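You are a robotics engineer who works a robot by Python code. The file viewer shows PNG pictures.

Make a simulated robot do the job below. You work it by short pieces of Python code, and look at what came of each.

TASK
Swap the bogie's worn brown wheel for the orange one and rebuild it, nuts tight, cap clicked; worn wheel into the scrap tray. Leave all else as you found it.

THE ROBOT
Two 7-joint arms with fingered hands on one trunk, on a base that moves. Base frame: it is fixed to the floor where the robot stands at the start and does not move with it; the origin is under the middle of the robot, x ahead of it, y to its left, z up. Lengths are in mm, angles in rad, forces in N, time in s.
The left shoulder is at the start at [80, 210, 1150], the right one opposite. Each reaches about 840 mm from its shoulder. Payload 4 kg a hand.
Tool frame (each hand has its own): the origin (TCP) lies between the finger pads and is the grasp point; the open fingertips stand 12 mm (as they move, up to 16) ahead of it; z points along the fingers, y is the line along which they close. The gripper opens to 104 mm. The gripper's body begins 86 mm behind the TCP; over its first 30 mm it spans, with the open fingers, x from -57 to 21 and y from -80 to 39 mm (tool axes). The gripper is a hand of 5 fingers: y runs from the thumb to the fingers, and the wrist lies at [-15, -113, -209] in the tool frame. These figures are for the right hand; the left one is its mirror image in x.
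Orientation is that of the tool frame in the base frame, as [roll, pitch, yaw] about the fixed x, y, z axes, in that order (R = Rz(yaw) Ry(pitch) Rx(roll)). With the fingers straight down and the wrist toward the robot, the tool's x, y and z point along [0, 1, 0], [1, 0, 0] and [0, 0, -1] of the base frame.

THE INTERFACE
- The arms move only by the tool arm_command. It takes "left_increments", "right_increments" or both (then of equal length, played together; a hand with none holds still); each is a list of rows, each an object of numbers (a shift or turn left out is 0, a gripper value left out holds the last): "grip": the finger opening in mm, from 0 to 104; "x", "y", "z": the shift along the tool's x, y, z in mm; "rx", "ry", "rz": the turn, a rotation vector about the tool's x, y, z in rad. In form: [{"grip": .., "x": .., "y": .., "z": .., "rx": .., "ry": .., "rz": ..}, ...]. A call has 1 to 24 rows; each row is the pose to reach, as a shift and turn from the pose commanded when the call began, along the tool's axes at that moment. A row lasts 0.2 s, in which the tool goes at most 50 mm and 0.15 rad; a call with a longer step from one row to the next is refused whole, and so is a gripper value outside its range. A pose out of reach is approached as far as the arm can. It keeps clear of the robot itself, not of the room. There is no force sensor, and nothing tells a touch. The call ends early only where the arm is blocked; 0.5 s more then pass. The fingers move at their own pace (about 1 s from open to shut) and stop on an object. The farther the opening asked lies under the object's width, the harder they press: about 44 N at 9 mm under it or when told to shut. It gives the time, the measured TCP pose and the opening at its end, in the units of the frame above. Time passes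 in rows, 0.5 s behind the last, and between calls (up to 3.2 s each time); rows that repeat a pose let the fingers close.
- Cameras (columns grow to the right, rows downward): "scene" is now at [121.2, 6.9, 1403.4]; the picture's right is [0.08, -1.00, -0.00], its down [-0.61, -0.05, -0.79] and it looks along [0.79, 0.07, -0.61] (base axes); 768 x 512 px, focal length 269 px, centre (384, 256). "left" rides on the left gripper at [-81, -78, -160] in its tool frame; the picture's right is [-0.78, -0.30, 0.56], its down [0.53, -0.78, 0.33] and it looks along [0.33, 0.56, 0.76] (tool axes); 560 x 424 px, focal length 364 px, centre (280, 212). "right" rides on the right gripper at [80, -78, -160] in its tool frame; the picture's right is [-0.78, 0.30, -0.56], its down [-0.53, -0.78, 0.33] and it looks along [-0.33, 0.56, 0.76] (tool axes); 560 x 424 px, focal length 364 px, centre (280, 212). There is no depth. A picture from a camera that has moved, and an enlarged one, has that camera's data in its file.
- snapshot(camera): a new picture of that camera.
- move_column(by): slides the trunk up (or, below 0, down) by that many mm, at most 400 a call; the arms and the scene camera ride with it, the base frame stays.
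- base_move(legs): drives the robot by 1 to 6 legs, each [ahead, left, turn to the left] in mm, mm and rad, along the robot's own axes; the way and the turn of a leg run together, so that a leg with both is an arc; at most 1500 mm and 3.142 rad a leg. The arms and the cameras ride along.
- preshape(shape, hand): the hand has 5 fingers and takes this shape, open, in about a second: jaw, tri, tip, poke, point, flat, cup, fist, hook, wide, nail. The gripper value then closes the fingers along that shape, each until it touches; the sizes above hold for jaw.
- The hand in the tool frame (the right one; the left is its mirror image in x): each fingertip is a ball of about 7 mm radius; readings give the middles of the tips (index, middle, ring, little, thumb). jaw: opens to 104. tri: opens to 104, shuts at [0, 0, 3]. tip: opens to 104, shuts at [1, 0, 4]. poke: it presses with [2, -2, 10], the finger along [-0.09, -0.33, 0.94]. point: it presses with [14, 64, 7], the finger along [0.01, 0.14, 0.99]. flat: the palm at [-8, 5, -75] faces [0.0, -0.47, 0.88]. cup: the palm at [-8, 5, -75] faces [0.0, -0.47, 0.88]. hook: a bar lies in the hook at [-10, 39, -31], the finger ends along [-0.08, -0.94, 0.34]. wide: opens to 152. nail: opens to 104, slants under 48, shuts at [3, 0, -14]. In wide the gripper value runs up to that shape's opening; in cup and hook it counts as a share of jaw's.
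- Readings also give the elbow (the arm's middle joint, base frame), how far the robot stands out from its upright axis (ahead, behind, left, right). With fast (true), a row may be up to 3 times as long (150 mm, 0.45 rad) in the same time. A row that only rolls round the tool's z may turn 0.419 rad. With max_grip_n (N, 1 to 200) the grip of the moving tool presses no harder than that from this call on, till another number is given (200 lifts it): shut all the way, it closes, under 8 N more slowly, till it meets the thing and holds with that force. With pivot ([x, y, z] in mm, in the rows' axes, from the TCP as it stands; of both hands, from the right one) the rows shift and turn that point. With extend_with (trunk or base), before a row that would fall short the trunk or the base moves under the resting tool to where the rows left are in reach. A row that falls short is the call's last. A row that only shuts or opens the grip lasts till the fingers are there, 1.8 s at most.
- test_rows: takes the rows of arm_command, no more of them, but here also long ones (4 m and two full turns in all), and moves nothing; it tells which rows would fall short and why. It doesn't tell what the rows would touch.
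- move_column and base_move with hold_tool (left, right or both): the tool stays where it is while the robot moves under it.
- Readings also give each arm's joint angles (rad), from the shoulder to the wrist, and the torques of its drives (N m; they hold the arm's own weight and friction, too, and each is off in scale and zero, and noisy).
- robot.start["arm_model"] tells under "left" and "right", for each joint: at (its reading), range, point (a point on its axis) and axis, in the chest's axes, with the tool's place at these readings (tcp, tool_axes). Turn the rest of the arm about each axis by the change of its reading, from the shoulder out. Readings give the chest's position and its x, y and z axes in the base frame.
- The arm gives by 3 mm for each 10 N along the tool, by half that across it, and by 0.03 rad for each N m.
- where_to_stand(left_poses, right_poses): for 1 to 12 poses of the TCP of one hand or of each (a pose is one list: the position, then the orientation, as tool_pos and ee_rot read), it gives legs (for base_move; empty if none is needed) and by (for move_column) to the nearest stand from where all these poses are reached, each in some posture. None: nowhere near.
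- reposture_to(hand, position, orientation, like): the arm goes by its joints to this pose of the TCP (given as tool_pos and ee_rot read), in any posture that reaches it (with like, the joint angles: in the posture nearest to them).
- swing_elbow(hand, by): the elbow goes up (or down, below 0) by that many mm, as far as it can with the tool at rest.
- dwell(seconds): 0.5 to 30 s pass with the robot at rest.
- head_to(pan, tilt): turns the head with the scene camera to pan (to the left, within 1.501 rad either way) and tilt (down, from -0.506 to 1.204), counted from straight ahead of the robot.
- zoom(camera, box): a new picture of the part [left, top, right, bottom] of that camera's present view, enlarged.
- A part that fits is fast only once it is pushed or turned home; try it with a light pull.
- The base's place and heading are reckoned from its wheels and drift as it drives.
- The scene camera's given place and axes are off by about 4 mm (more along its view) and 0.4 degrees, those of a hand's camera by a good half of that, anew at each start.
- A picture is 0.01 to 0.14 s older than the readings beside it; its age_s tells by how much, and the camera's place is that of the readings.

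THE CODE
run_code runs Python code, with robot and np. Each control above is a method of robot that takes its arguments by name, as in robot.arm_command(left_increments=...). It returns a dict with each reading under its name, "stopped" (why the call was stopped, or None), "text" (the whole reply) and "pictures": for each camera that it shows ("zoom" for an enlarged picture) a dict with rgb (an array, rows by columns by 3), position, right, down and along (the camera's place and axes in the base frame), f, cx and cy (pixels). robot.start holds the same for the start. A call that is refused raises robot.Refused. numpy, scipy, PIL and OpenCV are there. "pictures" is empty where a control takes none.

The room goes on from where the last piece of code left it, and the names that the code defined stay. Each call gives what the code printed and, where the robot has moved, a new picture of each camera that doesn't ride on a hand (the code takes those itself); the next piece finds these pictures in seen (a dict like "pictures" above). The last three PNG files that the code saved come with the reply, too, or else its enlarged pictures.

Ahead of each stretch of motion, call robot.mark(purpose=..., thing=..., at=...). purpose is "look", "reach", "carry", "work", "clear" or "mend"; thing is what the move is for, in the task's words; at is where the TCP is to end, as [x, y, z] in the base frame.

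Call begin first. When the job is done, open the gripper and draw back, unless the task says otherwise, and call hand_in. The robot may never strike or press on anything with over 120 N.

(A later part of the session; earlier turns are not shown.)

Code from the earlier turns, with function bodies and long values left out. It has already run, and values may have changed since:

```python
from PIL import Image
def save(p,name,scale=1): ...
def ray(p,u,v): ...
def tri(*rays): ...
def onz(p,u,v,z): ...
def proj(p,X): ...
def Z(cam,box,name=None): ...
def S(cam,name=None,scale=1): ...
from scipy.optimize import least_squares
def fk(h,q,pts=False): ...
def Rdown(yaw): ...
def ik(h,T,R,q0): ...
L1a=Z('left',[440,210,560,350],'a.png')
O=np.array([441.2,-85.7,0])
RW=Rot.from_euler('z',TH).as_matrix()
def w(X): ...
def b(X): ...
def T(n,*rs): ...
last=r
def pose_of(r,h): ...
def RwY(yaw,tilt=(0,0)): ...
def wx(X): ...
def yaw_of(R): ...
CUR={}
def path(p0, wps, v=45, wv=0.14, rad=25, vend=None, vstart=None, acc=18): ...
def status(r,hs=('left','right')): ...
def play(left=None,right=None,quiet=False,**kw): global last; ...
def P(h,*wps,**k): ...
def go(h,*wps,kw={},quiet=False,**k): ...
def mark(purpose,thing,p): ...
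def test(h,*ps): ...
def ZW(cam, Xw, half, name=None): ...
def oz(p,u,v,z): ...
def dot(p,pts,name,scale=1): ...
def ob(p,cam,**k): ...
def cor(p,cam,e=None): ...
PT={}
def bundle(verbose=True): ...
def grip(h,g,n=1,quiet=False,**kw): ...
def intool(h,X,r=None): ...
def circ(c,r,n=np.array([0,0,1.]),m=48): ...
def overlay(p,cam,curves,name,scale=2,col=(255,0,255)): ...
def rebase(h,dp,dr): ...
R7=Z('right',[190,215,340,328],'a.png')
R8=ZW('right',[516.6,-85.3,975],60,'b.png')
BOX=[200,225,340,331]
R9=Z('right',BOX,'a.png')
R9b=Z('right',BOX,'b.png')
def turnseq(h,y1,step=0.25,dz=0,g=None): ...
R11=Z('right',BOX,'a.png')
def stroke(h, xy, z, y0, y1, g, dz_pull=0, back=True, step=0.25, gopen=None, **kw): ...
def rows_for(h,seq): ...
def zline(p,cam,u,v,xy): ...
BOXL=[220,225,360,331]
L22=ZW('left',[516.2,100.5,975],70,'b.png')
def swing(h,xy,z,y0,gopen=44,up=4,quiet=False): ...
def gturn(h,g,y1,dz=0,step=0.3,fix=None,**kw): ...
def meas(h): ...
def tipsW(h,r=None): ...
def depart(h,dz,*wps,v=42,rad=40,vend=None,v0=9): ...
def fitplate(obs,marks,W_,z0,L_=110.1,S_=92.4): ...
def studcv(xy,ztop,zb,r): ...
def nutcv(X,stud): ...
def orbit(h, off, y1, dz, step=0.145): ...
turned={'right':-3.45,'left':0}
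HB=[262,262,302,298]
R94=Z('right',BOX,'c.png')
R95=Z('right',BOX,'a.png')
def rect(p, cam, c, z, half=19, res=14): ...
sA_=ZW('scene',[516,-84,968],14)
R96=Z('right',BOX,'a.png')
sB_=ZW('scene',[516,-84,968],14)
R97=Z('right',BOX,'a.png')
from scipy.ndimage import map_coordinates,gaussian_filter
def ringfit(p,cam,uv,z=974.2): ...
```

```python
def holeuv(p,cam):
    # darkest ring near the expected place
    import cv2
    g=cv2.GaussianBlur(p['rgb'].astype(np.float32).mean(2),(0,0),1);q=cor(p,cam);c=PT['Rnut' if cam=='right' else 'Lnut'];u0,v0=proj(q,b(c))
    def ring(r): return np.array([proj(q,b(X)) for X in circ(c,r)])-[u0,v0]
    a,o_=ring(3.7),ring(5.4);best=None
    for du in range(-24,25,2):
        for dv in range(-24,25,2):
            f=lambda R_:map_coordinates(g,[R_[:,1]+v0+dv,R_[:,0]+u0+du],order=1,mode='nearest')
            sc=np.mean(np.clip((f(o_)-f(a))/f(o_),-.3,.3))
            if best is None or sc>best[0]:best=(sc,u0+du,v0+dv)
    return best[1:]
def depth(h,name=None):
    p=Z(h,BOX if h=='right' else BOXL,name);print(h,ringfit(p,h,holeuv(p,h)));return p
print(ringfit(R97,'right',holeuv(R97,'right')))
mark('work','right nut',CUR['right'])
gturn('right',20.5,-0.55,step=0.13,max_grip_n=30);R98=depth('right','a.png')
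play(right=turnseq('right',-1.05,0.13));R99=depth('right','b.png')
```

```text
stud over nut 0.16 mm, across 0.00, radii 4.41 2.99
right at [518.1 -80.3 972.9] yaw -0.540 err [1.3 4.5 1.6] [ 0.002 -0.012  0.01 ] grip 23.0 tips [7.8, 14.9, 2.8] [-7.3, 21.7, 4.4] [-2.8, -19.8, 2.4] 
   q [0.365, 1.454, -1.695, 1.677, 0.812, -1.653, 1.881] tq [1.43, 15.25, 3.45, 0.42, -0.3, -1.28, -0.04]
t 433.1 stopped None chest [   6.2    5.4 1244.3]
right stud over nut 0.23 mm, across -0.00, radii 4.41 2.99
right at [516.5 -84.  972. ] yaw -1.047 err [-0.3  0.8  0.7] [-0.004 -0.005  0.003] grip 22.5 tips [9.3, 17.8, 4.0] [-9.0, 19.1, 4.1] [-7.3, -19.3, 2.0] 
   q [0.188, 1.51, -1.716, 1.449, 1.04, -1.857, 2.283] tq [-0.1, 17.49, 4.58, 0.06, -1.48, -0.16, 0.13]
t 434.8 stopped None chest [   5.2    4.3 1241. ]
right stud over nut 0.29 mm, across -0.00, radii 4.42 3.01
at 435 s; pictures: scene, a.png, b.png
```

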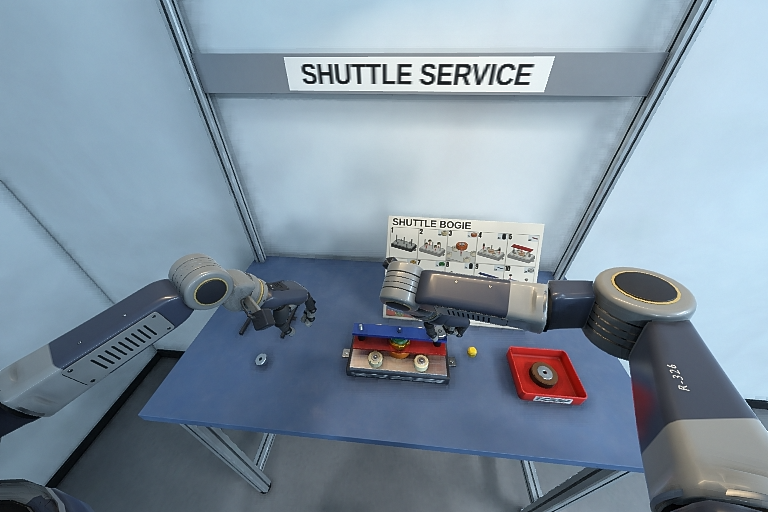

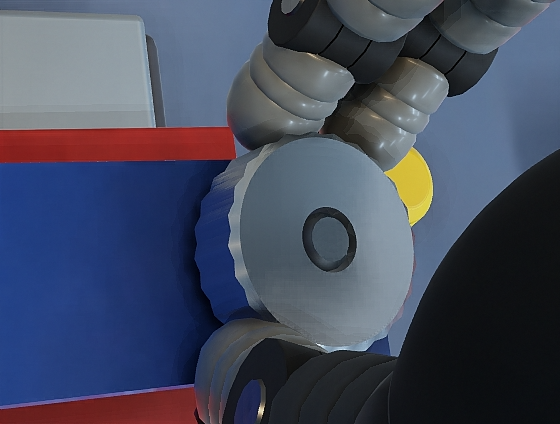

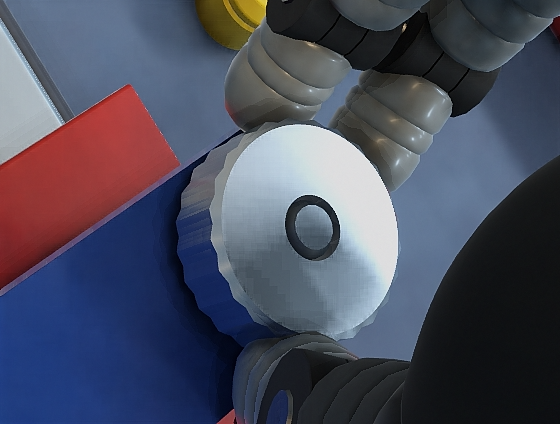

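```python
s99=ZW('scene',[470,330,860],40,'c.png')
mark('work','right nut',CUR['right'])
swing('right',(516.8,-84.8),971.2,2.3,quiet=True)
gturn('right',21.5,0.8,step=0.25,max_grip_n=26);R100=depth('right','a.png')
play(right=turnseq('right',0.0,0.22));R101=depth('right','b.png')
```

```text
right at [515.6 -84.5 973.3] yaw 0.798 err [-1.2  0.3  2.1] [ 0.01  -0.008 -0.002] grip 21.4 tips [8.8, 18.2, 3.9] [-8.9, 18.2, 4.4] [-1.7, -19.8, 3.4] 
   q [0.763, 1.508, -1.74, 1.691, 1.363, -0.761, 0.202] tq [-0.37, 15.16, 4.81, 0.29, -0.75, 0.54, -0.08]
t 441.9 stopped None chest [   5.2    2.5 1244.6]
right stud over nut 0.34 mm, across -0.00, radii 4.41 2.99
right at [515.1 -85.5 971.2] yaw 0.000 err [-1.7 -0.7  0. ] [ 0.001 -0.005  0.   ] grip 23.4 tips [9.5, 19.2, 4.7] [-8.9, 18.2, 4.4] [-2.6, -19.0, 2.8] 
   q [0.583, 1.484, -1.728, 1.812, 0.799, -1.269, 1.389] tq [-0.17, 15.24, 5.84, 0.75, -1.54, 0.32, 0.05]
t 443.7 stopped None chest [   3.9    2.6 1241. ]
right stud over nut 0.32 mm, across 0.01, radii 4.43 3.01
at 444 s; pictures: scene, c.png, a.png, b.png
```

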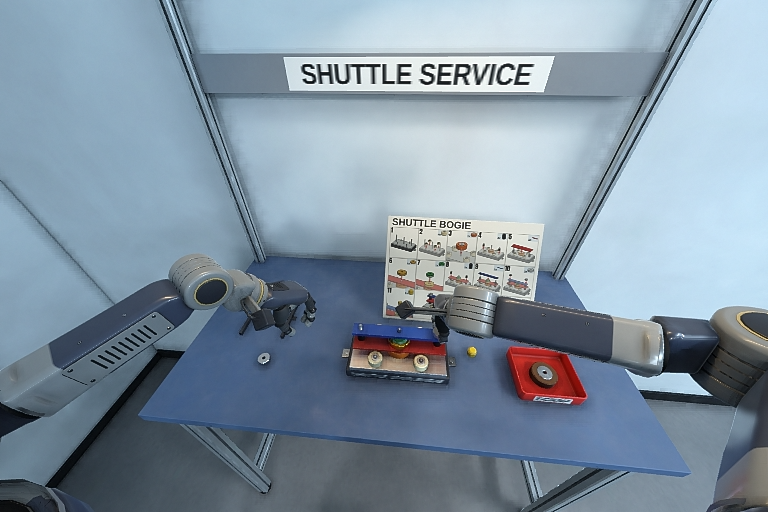

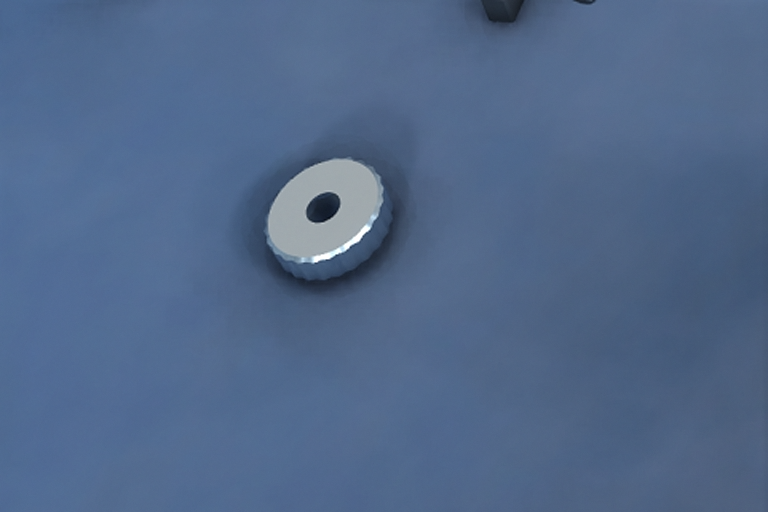

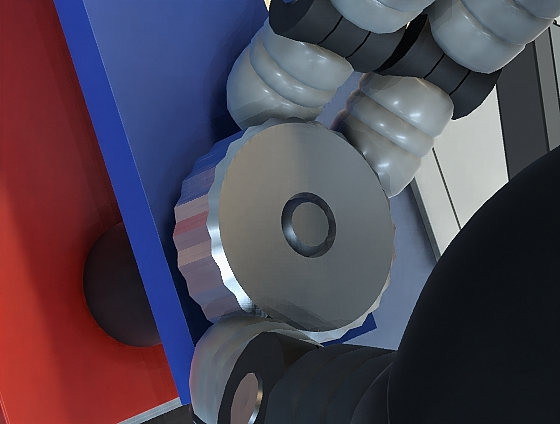

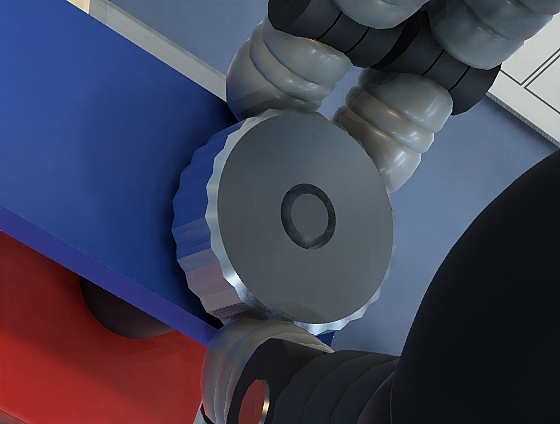

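```python
gturn('right',18,-0.75,step=0.2,max_grip_n=36);R102=depth('right','a.png')
s102=ZW('scene',[470,330,860],40,'c.png');print(oz(cor(s99,'scene'),323,207,863.5))
```

```text
right at [513.3 -88.1 971.3] yaw -0.753 err [-3.5 -3.3  0.1] [-0.008 -0.003 -0.003] grip 19.3 tips [8.5, 18.2, 4.4] [-9.3, 14.6, 3.1] [-8.7, -16.3, 1.2] 
   q [0.298, 1.415, -1.644, 1.597, 0.829, -1.808, 2.009] tq [-1.46, 18.0, 6.6, 0.49, -2.93, 1.38, 0.41]
t 445.6 stopped None chest [   3.8    1.6 1242.6]
right stud over nut 0.34 mm, across 0.00, radii 4.41 2.98
[479.63 353.02 863.5 ]
at 446 s; pictures: scene, a.png, c.png
```

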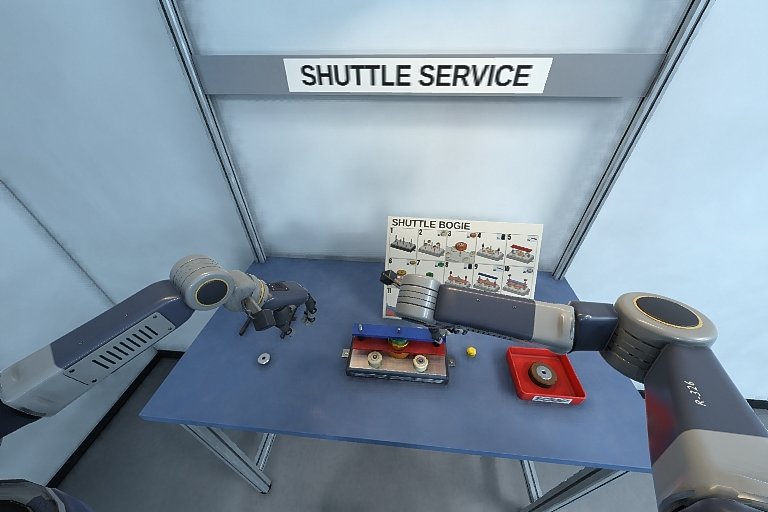

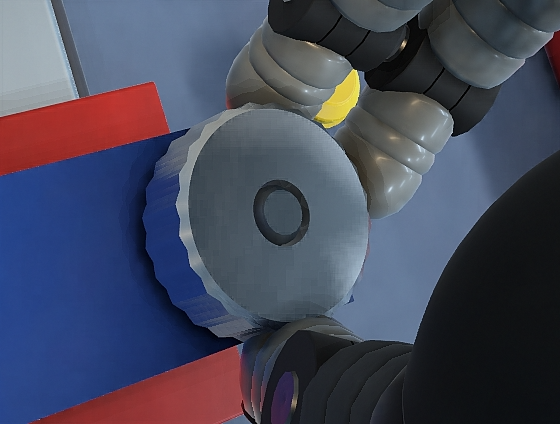

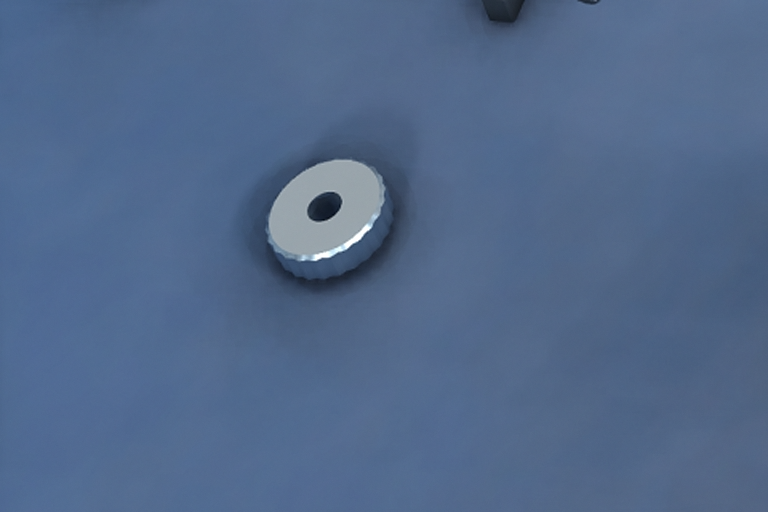

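```python
mark('clear','right nut',(520,-200,1010))
grip('right',46,quiet=True);depth('right')
mark('mend','left nut',(480.5,353,886))
sr=depart('right',22,(520,-205,1012,0.6),v=36,rad=20)
sl=P('left',(480.8,352.5,960,-0.2,48),(480.8,352.5,886,-0.2),v=40,rad=35,vend=6)
play(right=sr,left=sl)
L103=ZW('left',[480,353,860],60,'a.png');ZW('scene',[516,7,930],64,'b.png')
```

```text
right stud over nut 0.22 mm, across -0.01, radii 4.36 2.96
left at [480.1 353.2 884.6] yaw -0.205 err [-0.7  0.7 -1.4] [-0.004 -0.003 -0.005] grip 47.1 tips [-8.8, 31.3, 3.5] [8.2, 30.4, 4.1] [0.7, -32.5, 2.6] 
   q [1.497, 1.093, -1.723, 1.684, 1.045, -0.84, 0.054] tq [1.2, 11.04, 6.0, 4.29, 0.12, 0.97, -0.08]
right at [ 519.  -204.4 1013.6] yaw 0.597 err [-1.   0.6  1.6] [ 0.003 -0.006 -0.003] grip 46.7 tips [9.4, 29.5, 4.2] [-9.4, 29.2, 3.7] [0.6, -30.8, 2.5] 
   q [1.084, 1.524, -1.609, 1.74, 1.466, -0.888, 0.08] tq [-0.27, 14.31, 5.58, 0.21, -0.17, 0.63, -0.12]
t 450.6 stopped None chest [5.7000e+00 8.0000e-01 1.2443e+03]
at 451 s; pictures: scene, a.png, b.png
```

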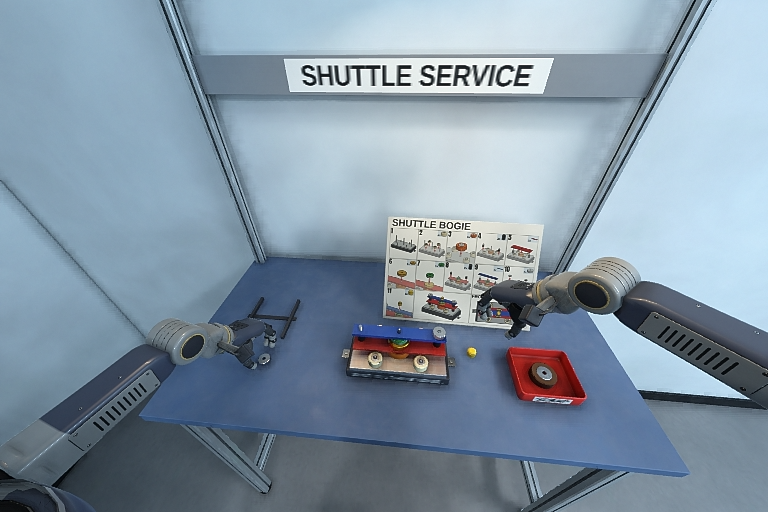

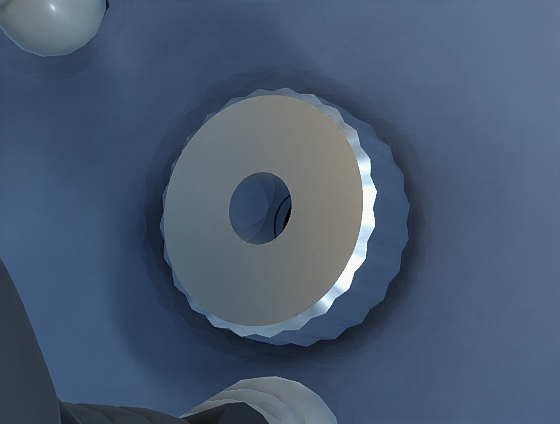

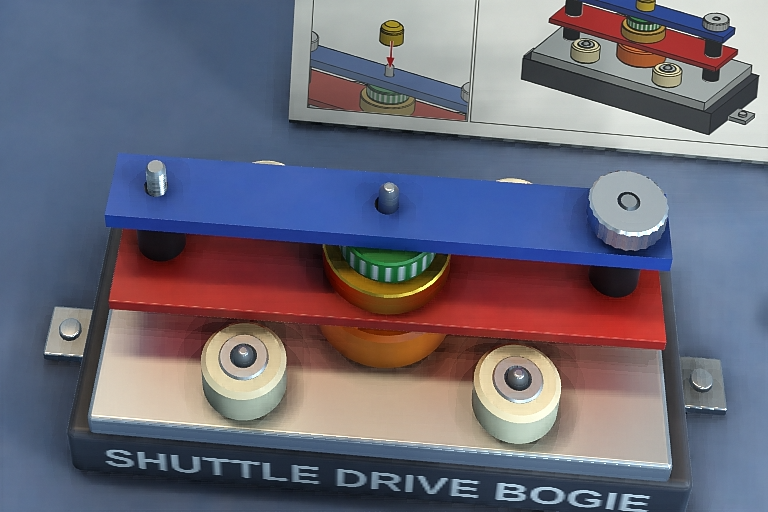

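```python
def depthfar(cam,key,name=None):
    p=ZW(cam,PT[key],22,name);q=cor(p,cam);c=PT[key];u0,v0=proj(q,b(c))
    import cv2
    g=cv2.GaussianBlur(p['rgb'].astype(np.float32).mean(2),(0,0),2)
    ring=lambda r:np.array([proj(q,b(X)) for X in circ(c,r)])-[u0,v0]
    a,o_=ring(3.7),ring(5.4);best=None
    for du in range(-70,71,4):
        for dv in range(-70,71,4):
            f=lambda R_:map_coordinates(g,[R_[:,1]+v0+dv,R_[:,0]+u0+du],order=1,mode='nearest')
            sc=np.mean(np.clip((f(o_)-f(a))/f(o_),-.3,.3))
            if best is None or sc>best[0]:best=(sc,u0+du,v0+dv)
    print(cam,key,ringfit(p,cam,best[1:]))
depthfar('right','Rnut','c.png')
XL=oz(cor(L103,'left'),260,208,863.8);print(XL)
tL=XL[:2]-(meas('left')[:2]-CUR['left'][:2])*.8
go('left',(*tL,862.6,-0.2),v=9)
grip('left',21.5,max_grip_n=20)
L104=Z('left',BOXL);l104=last
mark('carry','left nut',(517.3,100.6,991))
play(left=depart('left',10,(tL[0],tL[1]-10,1005,-0.1),(517.3,100.6,1010,0.85),(517.3,100.6,990.5,0.95),v=40,vend=4,v0=6,rad=30))
L105=Z('left',BOXL,'a.png');s105=ZW('scene',[516,101,975],25,'b.png')
```

```text
right Rnut stud over nut 0.26 mm, across -0.00, radii 4.42 2.99
[478.99 352.36 863.8 ]
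left at [479.3 352.6 862.1] yaw -0.202 err [-0.3  0.8 -0.5] [-0.002 -0.005 -0.002] grip 47.3 tips [-8.8, 31.3, 3.5] [8.2, 30.4, 4.1] [0.7, -32.5, 2.6] 
   q [1.501, 1.047, -1.756, 1.648, 1.011, -0.798, 0.035] tq [1.1, 9.6, 4.76, 4.51, 0.08, 0.65, -0.06]
t 451.6 stopped None chest [5.6000e+00 8.0000e-01 1.2444e+03]
left at [478.2 351.4 861.8] yaw -0.202 err [-1.4 -0.3 -0.8] [-0.005 -0.001 -0.002] grip 30.5 tips [-7.7, 20.2, 3.0] [8.8, 18.8, 3.3] [0.0, -19.1, 2.3] 
   q [1.501, 1.047, -1.756, 1.648, 1.011, -0.799, 0.037] tq [0.64, 10.0, 5.14, 4.17, 0.04, 0.99, -0.16]
t 452.3 stopped None chest [5.5000e+00 8.0000e-01 1.2442e+03]
left at [517.3 100.  989.7] yaw 0.946 err [-0.  -0.6 -0.8] [ 0.001  0.001 -0.004] grip 25.0 tips [-9.3, 18.9, 4.1] [9.1, 17.8, 3.4] [0.4, -18.2, 2.8] 
   q [0.265, 1.457, -1.602, 1.529, 0.92, -1.908, 2.131] tq [1.51, 14.25, 5.42, 1.98, -0.58, -0.41, -0.07]
t 456.6 stopped None chest [6.2000e+00 1.1000e+00 1.2421e+03]
at 457 s; pictures: scene, c.png, a.png, b.png
```

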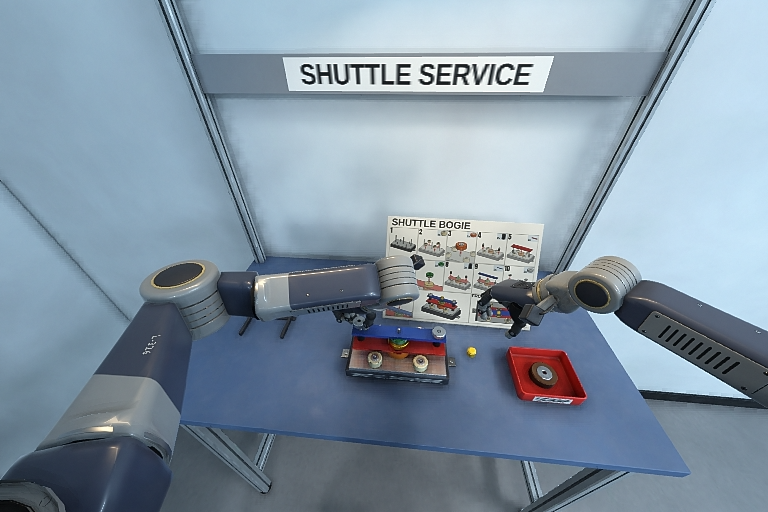

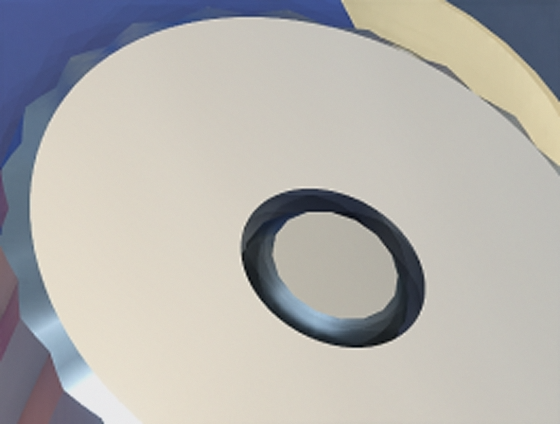

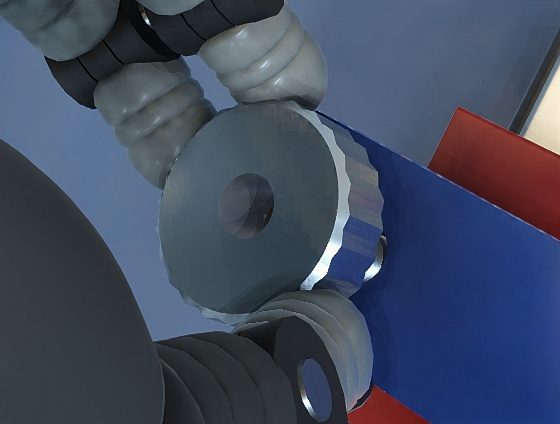

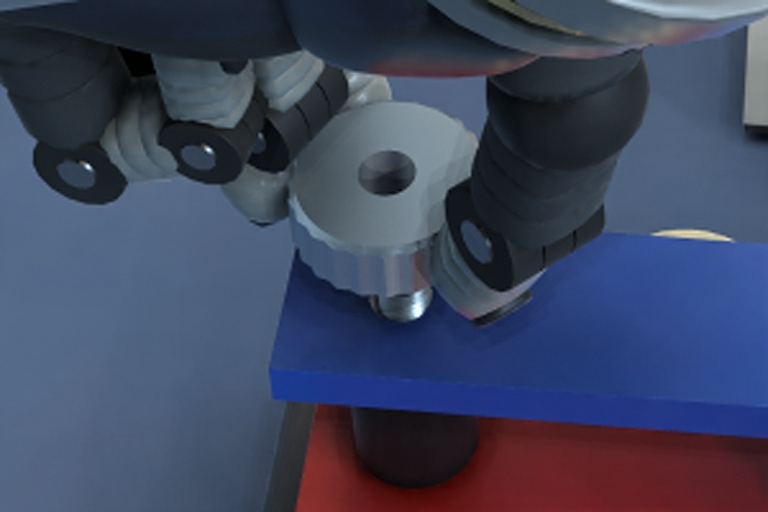

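```python
X,e=tri(ray(cor(L105,'left'),246,206),ray(cor(s105,'scene'),387,173));X=wx(X);print(X.round(1),e)
print('stud by scene',oz(cor(s105,'scene'),404,299,961))
cv=nutcv(X,[516.3,101]);overlay(L105,'left',cv,'a.png',scale=2);overlay(s105,'scene',cv,'b.png',scale=1)
```

```text
[517.  101.6 991.7] [0.3, 0.3]
stud by scene [517.34 101.19 961.  ]
at 457 s; pictures: a.png, b.png
```

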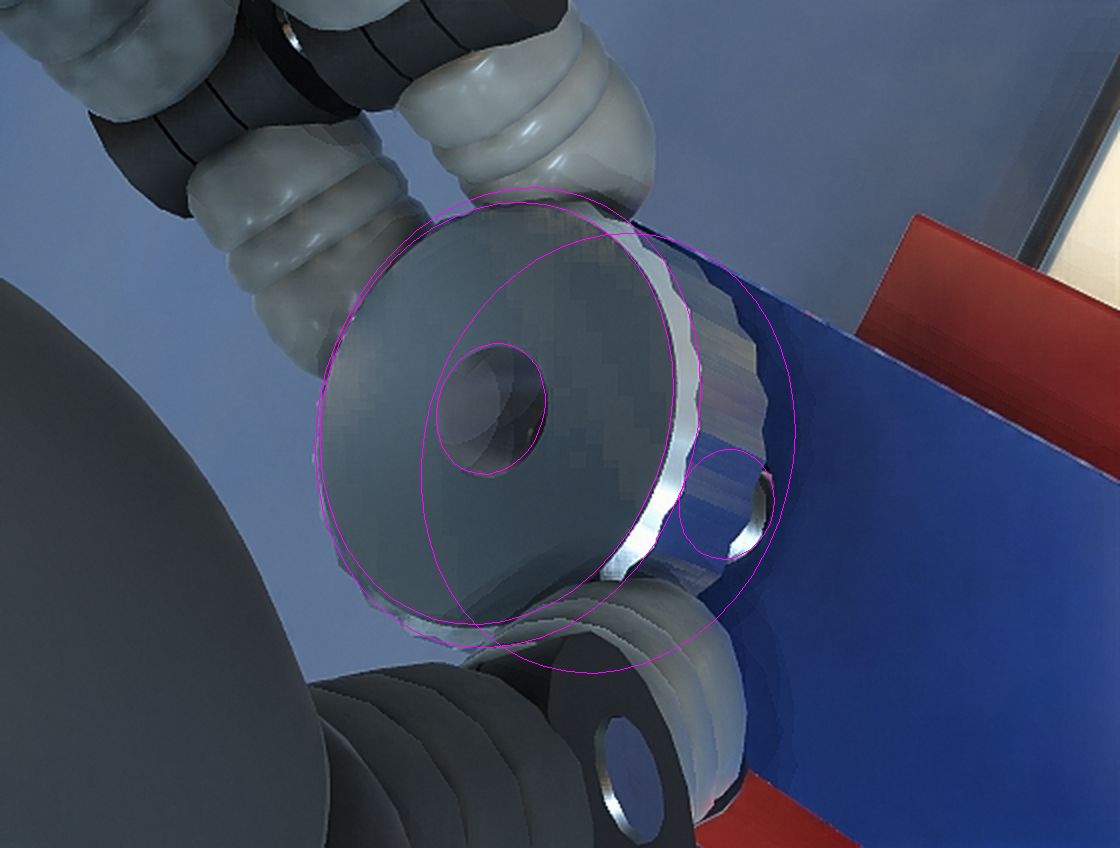

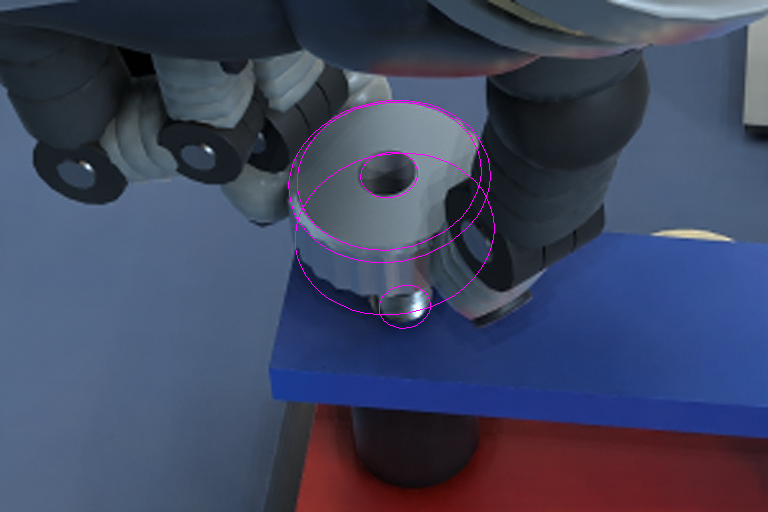

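```python
mark('work','left nut',(517,100.2,976))
go('left',(517.0,100.1,988.5,0.95),(517.0,100.1,976.5,0.95),v=3,rad=.5,vend=2)
L106=Z('left',BOXL,'a.png');Z('left',[262,258,302,294],'b.png')
```

```text
left at [516.8 100.8 978.2] yaw 0.948 err [-0.2  0.7  1.7] [ 0.    -0.003 -0.002] grip 24.1 tips [-8.1, 17.7, 4.3] [9.6, 16.8, 3.3] [0.3, -18.9, 1.8] 
   q [0.257, 1.525, -1.721, 1.525, 1.012, -1.812, 2.199] tq [1.6, 12.78, 4.23, 0.82, -0.23, -0.32, -0.14]
t 458.0 stopped None chest [   4.6    1.4 1245.1]
at 458 s; pictures: scene, a.png, b.png
```

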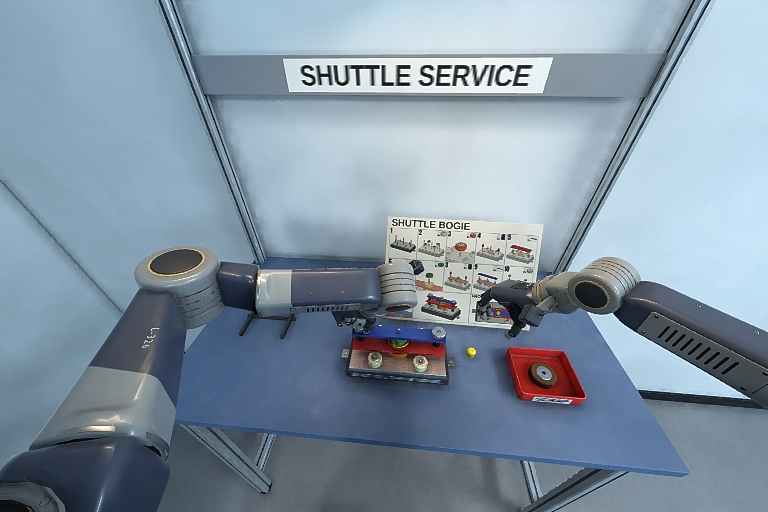

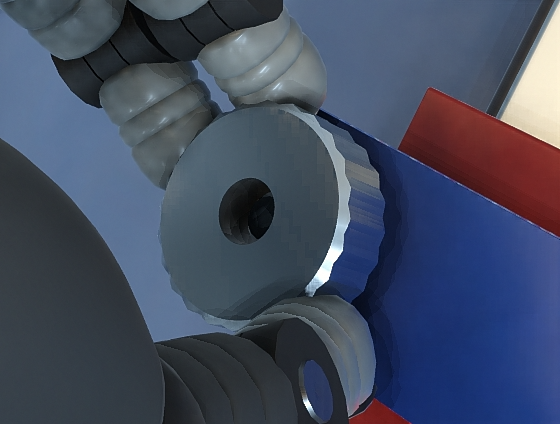

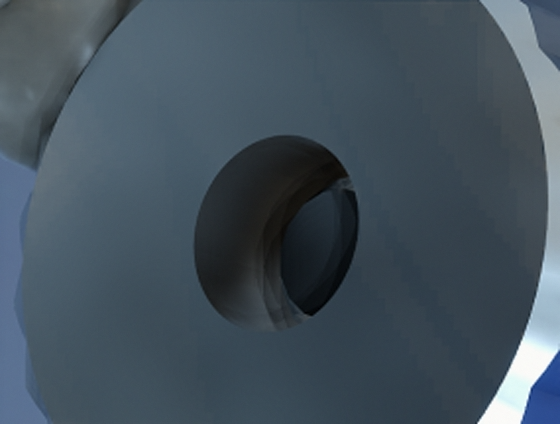

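```python
play(left=orbit('left',np.array([-0.3,1.0]),-2.5,-1.2))
turned['left']=-3.45
L107=Z('left',BOXL,'a.png');Z('left',[262,258,302,294],'b.png')
```

```text
left at [516.1  99.9 977.5] yaw -2.502 err [-0.6 -2.2  2.2] [-0.005 -0.002 -0.002] grip 23.4 tips [-8.0, 18.7, 4.2] [9.5, 18.4, 2.2] [0.6, -18.6, 3.5] 
   q [0.302, 1.459, -1.576, 0.801, 2.087, -1.751, -1.97] tq [1.35, 15.31, 3.24, 1.05, 0.14, -0.34, -0.17]
t 463.5 stopped None chest [   4.9    1.7 1245.3]
at 463 s; pictures: scene, a.png, b.png
```

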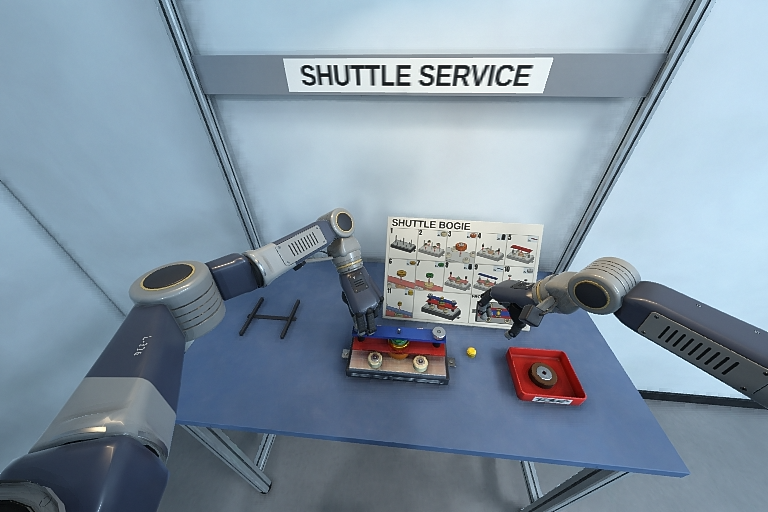

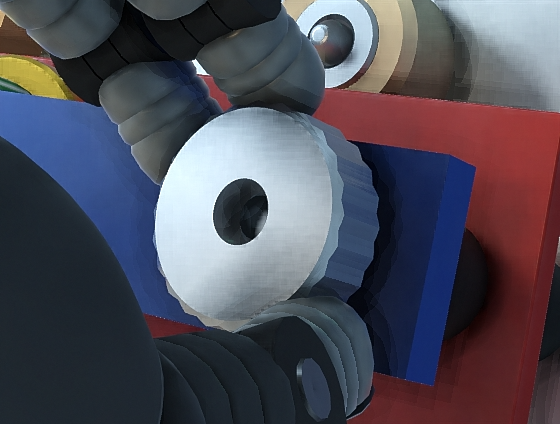

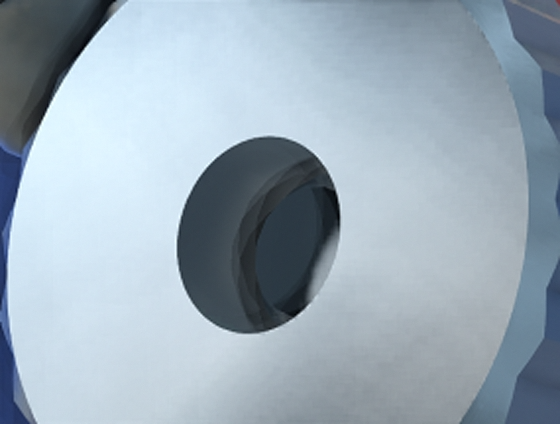

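```python
xy=np.array([517.3,100.7])
for k in range(6):
    swing('left',xy,max(973.2,976.3-.65*k),1.0,quiet=True)
    gturn('left',22,-2.6,dz=-0.4 if k<4 else 0,step=0.3,max_grip_n=22,quiet=k<5)
L108=depth('left','a.png');print(turned)
```

```text
left at [515.7 101.9 973.8] yaw -2.599 err [-1.6  1.2  0.6] [-0.005  0.005  0.001] grip 21.5 tips [-8.7, 19.4, 3.8] [7.7, 19.0, 3.6] [-0.8, -20.2, 4.4] 
   q [0.257, 1.459, -1.59, 0.747, 2.073, -1.801, -2.066] tq [-0.05, 16.1, 3.9, 1.25, 0.74, -0.13, -0.08]
t 516.8 stopped None chest [   5.7    1.6 1245. ]
left stud over nut -0.03 mm, across 0.01, radii 4.45 3.03
{'right': np.float64(-30.099999999999998), 'left': np.float64(-25.050000000000004)}
at 517 s; pictures: scene, a.png
```

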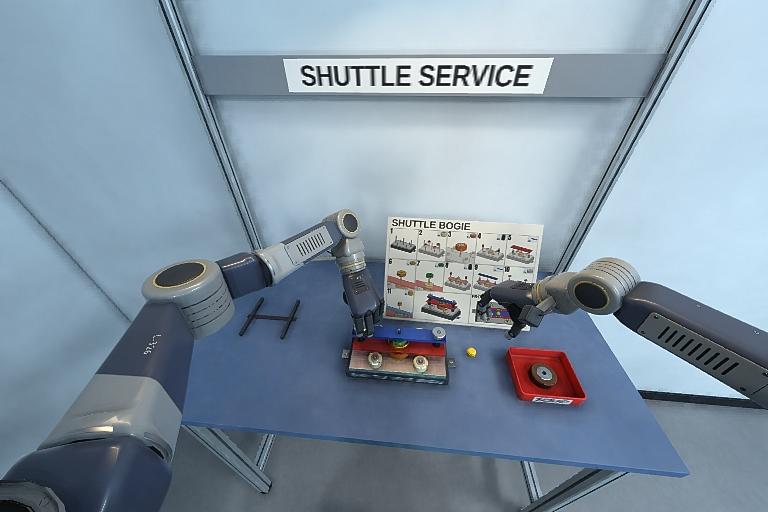

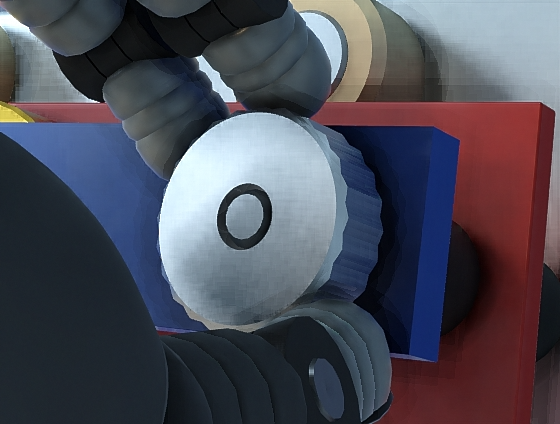

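```python
swing('left',xy,973.2,1.0,quiet=True)
gturn('left',20.5,-1.7,step=0.28,max_grip_n=30);depth('left','a.png')
play(left=turnseq('left',-2.55,0.22));depth('left','b.png')
```

```text
left at [517.8 101.7 974.1] yaw -1.690 err [0.5 1.  0.9] [-0.002 -0.002  0.01 ] grip 23.2 tips [-9.1, 18.5, 3.7] [9.9, 17.1, 2.4] [-1.8, -18.7, 2.8] 
   q [0.63, 1.447, -1.621, 1.244, 2.07, -1.199, -1.213] tq [0.26, 12.94, 5.28, 2.66, 0.95, -0.15, -0.16]
t 524.3 stopped None chest [   5.8    2.7 1244.5]
left stud over nut 0.37 mm, across 0.00, radii 4.42 3.00
left at [516.2 101.8 972.8] yaw -2.549 err [-1.1  1.1 -0.4] [-0.007  0.002  0.001] grip 20.2 tips [-9.1, 16.8, 3.9] [9.2, 18.3, 3.7] [-0.1, -18.2, 3.0] 
   q [0.283, 1.457, -1.592, 0.775, 2.089, -1.77, -2.021] tq [0.18, 15.21, 4.65, 2.41, 0.87, -0.19, -0.07]
t 526.0 stopped None chest [   5.7    2.4 1244.6]
left stud over nut 0.41 mm, across -0.00, radii 4.40 3.01
at 526 s; pictures: scene, a.png, b.png
```

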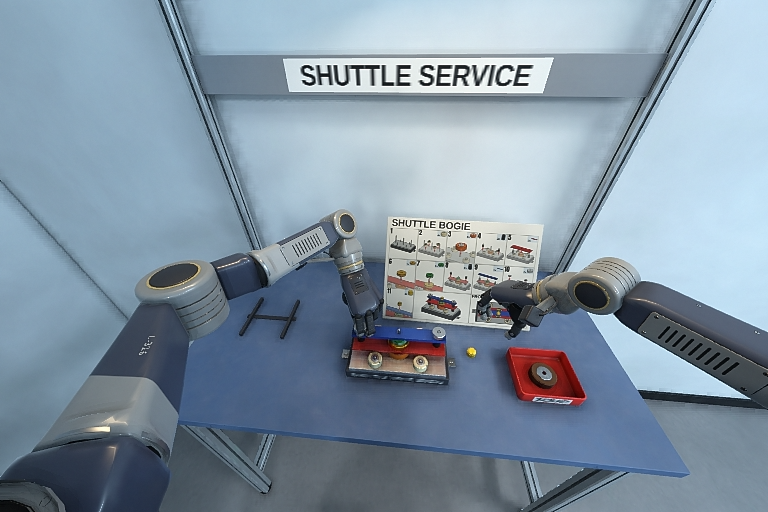

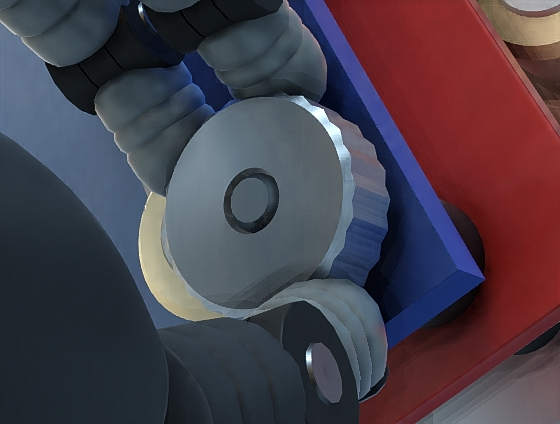

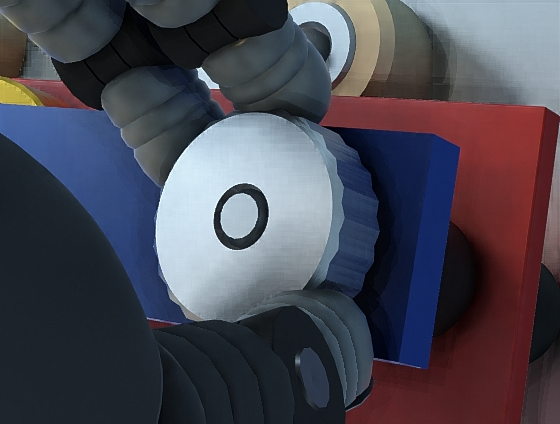

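```python
KB=[270,245,325,310]
A_=Z('left',KB)
play(left=turnseq('left',-2.68,0.13))
B_=Z('left',KB)
Image.fromarray(np.hstack([A_['rgb'],B_['rgb']]).astype(np.uint8)).save('a.png')
def polar(p,cam,z=973.2):
    c=oz(cor(p,cam),*holeuv(p,cam),974.4);res=20;im=rect(p,cam,c,z+ (0),half=19,res=res)
    # centre again on the hole in the plane of the top face
    im=rect(p,cam,c,974.4,half=19,res=res);n=im.shape[0]
    A=np.radians(np.arange(0,360,.3));rs=np.linspace(12,18.5,100)*res
    return np.stack([map_coordinates(im[...,k].astype(float),[n/2-np.outer(rs,np.cos(A)),n/2-np.outer(rs,np.sin(A))],order=1) for k in range(3)],-1)
depth('left')
```

```text
left at [515.9 102.7 972.7] yaw -2.674 err [-1.4  2.  -0.5] [-0.003  0.002  0.006] grip 22.3 tips [-9.1, 16.8, 3.9] [7.8, 18.2, 2.9] [-0.3, -18.3, 2.9] 
   q [0.23, 1.463, -1.597, 0.721, 2.058, -1.834, -2.135] tq [0.65, 16.33, 4.3, 1.6, 0.89, -0.36, -0.09]
t 527.3 stopped None chest [   5.8    2.4 1244.6]
left stud over nut 0.43 mm, across 0.01, radii 4.42 3.02
at 527 s; pictures: scene, a.png
```

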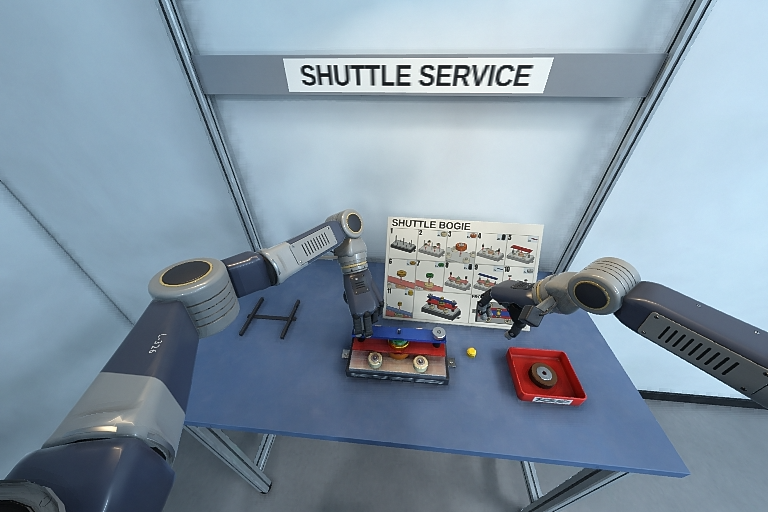

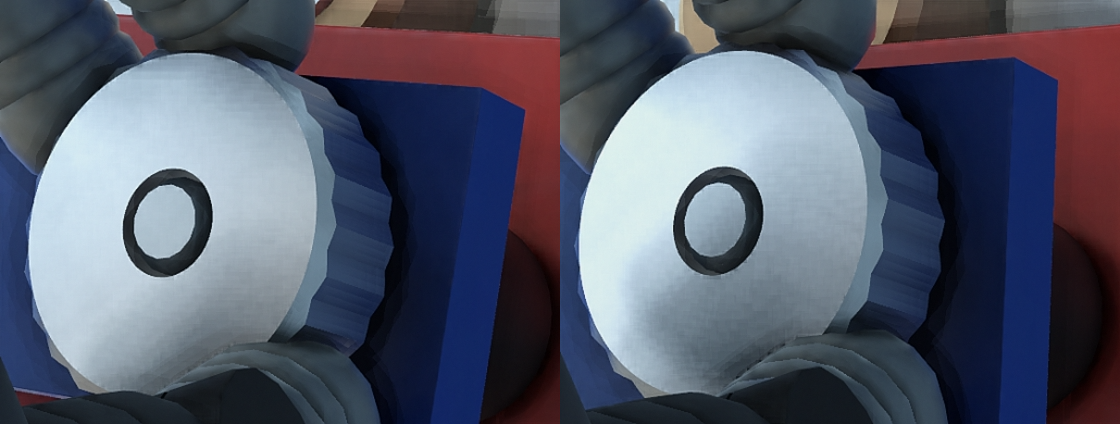

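```python
swing('left',xy,973.0,-0.6,quiet=True)
depth('left')
gturn('left',18,-1.6,step=0.2,max_grip_n=36);depth('left','a.png')
mark('clear','left nut',(480,228,1015))
grip('left',46);depth('left','b.png');depthfar('right','Rnut')
```

```text
left stud over nut 0.26 mm, across -0.00, radii 4.45 3.03
left at [520.7  97.3 977.2] yaw -1.597 err [ 3.4 -3.4  4.2] [-0.009 -0.014  0.003] grip 13.3 tips [-9.2, 16.1, 5.2] [8.7, 13.8, 2.9] [10.0, -6.1, 0.1] 
   q [0.656, 1.485, -1.679, 1.3, 2.096, -1.087, -1.134] tq [2.53, 10.42, 0.93, 2.68, 0.23, -2.69, 0.2]
t 533.4 stopped None chest [   6.7    0.  1247.2]
left stud over nut 0.44 mm, across 0.01, radii 4.41 3.00
left at [516.4 102.7 973.4] yaw -1.599 err [-0.9  2.   0.4] [-0.006 -0.002  0.001] grip 46.9 tips [-8.8, 30.3, 4.1] [10.5, 29.9, 4.4] [-0.2, -30.0, 2.7] 
   q [0.66, 1.478, -1.684, 1.299, 2.098, -1.096, -1.136] tq [0.79, 13.06, 4.94, 1.73, 0.43, 0.39, -0.18]
t 535.3 stopped None chest [   6.8    1.9 1247.6]
left stud over nut 0.46 mm, across 0.00, radii 4.41 3.00
right Rnut stud over nut 0.34 mm, across -0.00, radii 4.42 2.99
at 535 s; pictures: scene, a.png, b.png
```

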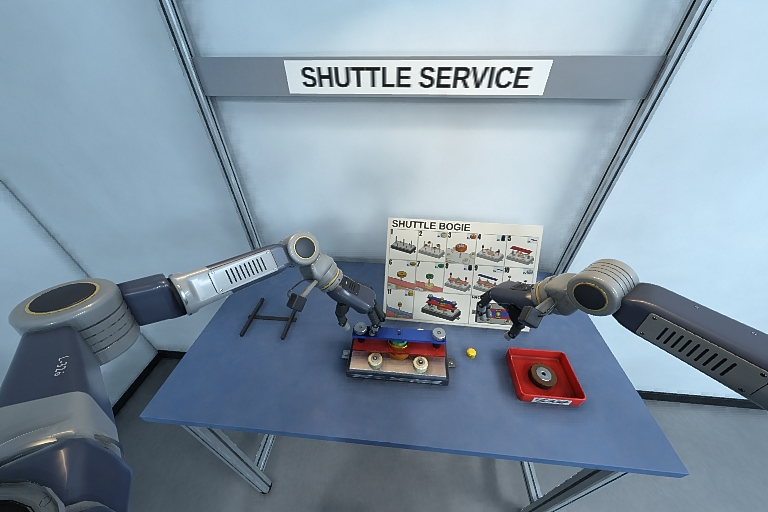

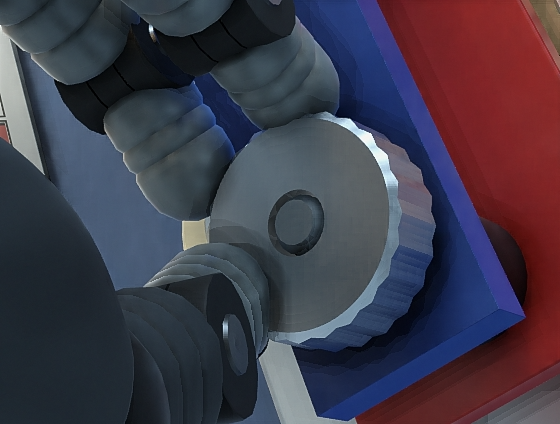

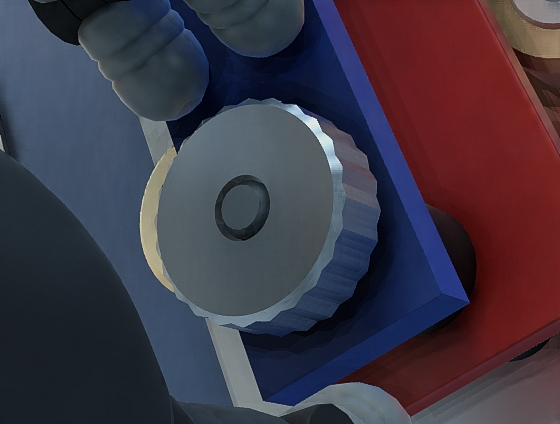

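```python
XC=oz(cor(R7,'right'),290,186,868.6);print(XC)
mark('reach','cap',(XC[0],XC[1],890))
sl=depart('left',24,(480,232,1012,-0.9),v=36,rad=20)
sr=P('right',(XC[0]+.5,XC[1]-.7,940,0.2,38),(XC[0]+.5,XC[1]-.7,890,0.2),v=36,rad=25,vend=6)
play(left=sl,right=sr)
R110=ZW('right',[XC[0],XC[1],865],55,'a.png');s110=ZW('scene',[516,7,930],64,'b.png');depthfar('left','Lnut')
```

```text
[ 544.18 -182.04  868.6 ]
left at [ 479.6  233.1 1011.2] yaw -0.898 err [-0.4  1.1 -0.8] [-0.004 -0.001  0.002] grip 46.3 tips [-8.8, 30.3, 4.1] [10.5, 29.9, 4.4] [-0.2, -30.0, 2.7] 
   q [1.189, 1.698, -1.766, 1.738, 1.99, -0.766, -0.539] tq [1.37, 12.41, 6.24, 0.62, 0.39, 0.91, 0.03]
right at [ 543.9 -181.7  890.1] yaw 0.203 err [-0.8  1.   0.1] [-0.004 -0.     0.003] grip 36.6 tips [8.2, 25.3, 4.5] [-9.2, 25.6, 2.9] [-0.2, -27.2, 2.7] 
   q [0.908, 1.272, -1.834, 1.644, 0.759, -0.848, 0.843] tq [-0.42, 14.5, 5.36, 2.03, -0.82, 0.41, -0.08]
t 538.4 stopped None chest [   4.9    3.  1245.1]
left Lnut stud over nut 0.26 mm, across -0.00, radii 4.41 2.99
at 538 s; pictures: scene, a.png, b.png
```

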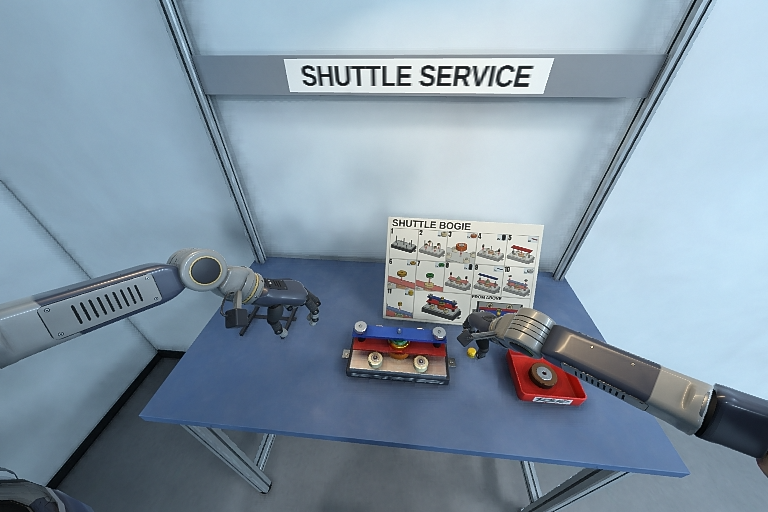

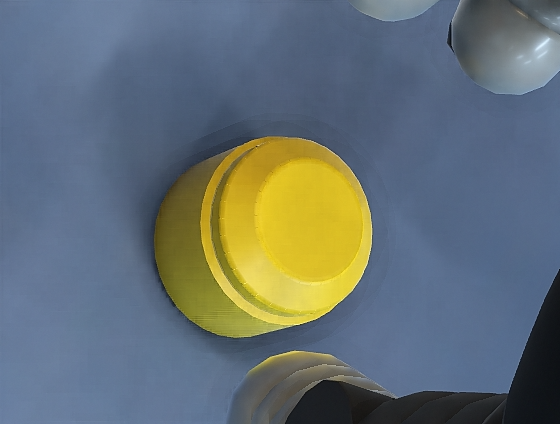

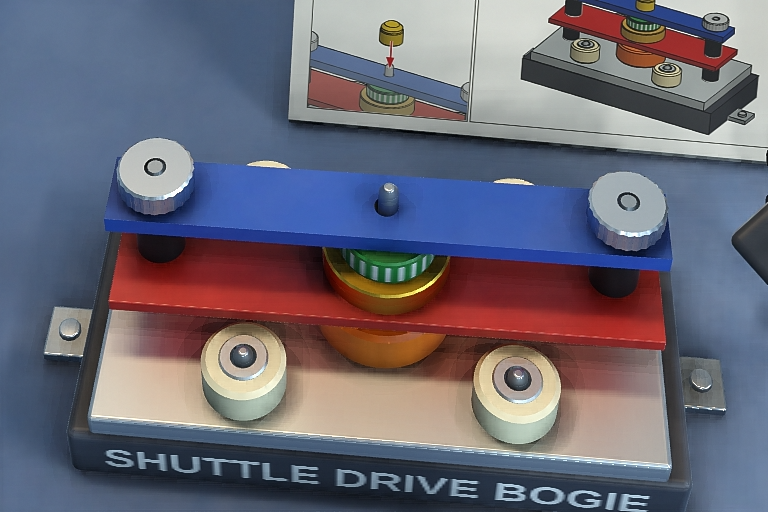

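```python
for i in range(2): depthfar('left','Lnut')
K0=ZW('left',PT['Lnut'],32)
XC=oz(cor(R110,'right'),309,220,868.6);print(XC,intool('right',XC))
tR=XC[:2]-(meas('right')[:2]-CUR['right'][:2])*.8
go('right',(*tR,861.3,0.2),v=9)
depthfar('left','Lnut')
grip('right',13.5,max_grip_n=14)
depthfar('left','Lnut')
R111=Z('right',BOX,'a.png');r111=last
K1=ZW('left',PT['Lnut'],32)
Image.fromarray(np.hstack([K0['rgb'],K1['rgb']]).astype(np.uint8)).save('b.png')
```

```text
left Lnut stud over nut 0.26 mm, across -0.00, radii 4.41 2.99
left Lnut stud over nut 0.26 mm, across -0.00, radii 4.41 2.99
[ 543.74 -182.78  868.6 ] [-0.93 -0.35 21.5 ]
right at [ 545.8 -182.7  861.4] yaw 0.203 err [1.4 0.9 0.1] [-0.004 -0.002  0.003] grip 36.7 tips [8.2, 25.3, 4.5] [-9.2, 25.6, 2.9] [-0.2, -27.2, 2.7] 
   q [0.904, 1.208, -1.864, 1.593, 0.698, -0.806, 0.843] tq [-0.25, 13.77, 4.63, 1.77, -0.74, 0.37, -0.13]
t 539.5 stopped None chest [   5.     2.9 1245.1]
left Lnut stud over nut 0.26 mm, across 0.01, radii 4.41 2.99
right at [ 545.7 -183.   861.1] yaw 0.202 err [ 1.3  0.6 -0.2] [-0.004 -0.002  0.002] grip 18.5 tips [7.8, 15.5, 3.1] [-9.3, 15.1, 3.0] [-0.6, -13.6, 2.2] 
   q [0.906, 1.208, -1.864, 1.593, 0.696, -0.806, 0.843] tq [0.08, 14.61, 5.25, 2.6, -0.7, 0.36, -0.08]
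t 540.8 stopped None chest [   4.9    3.  1245.1]
left Lnut stud over nut 0.25 mm, across 0.01, radii 4.41 2.99
at 541 s; pictures: scene, a.png, b.png
```

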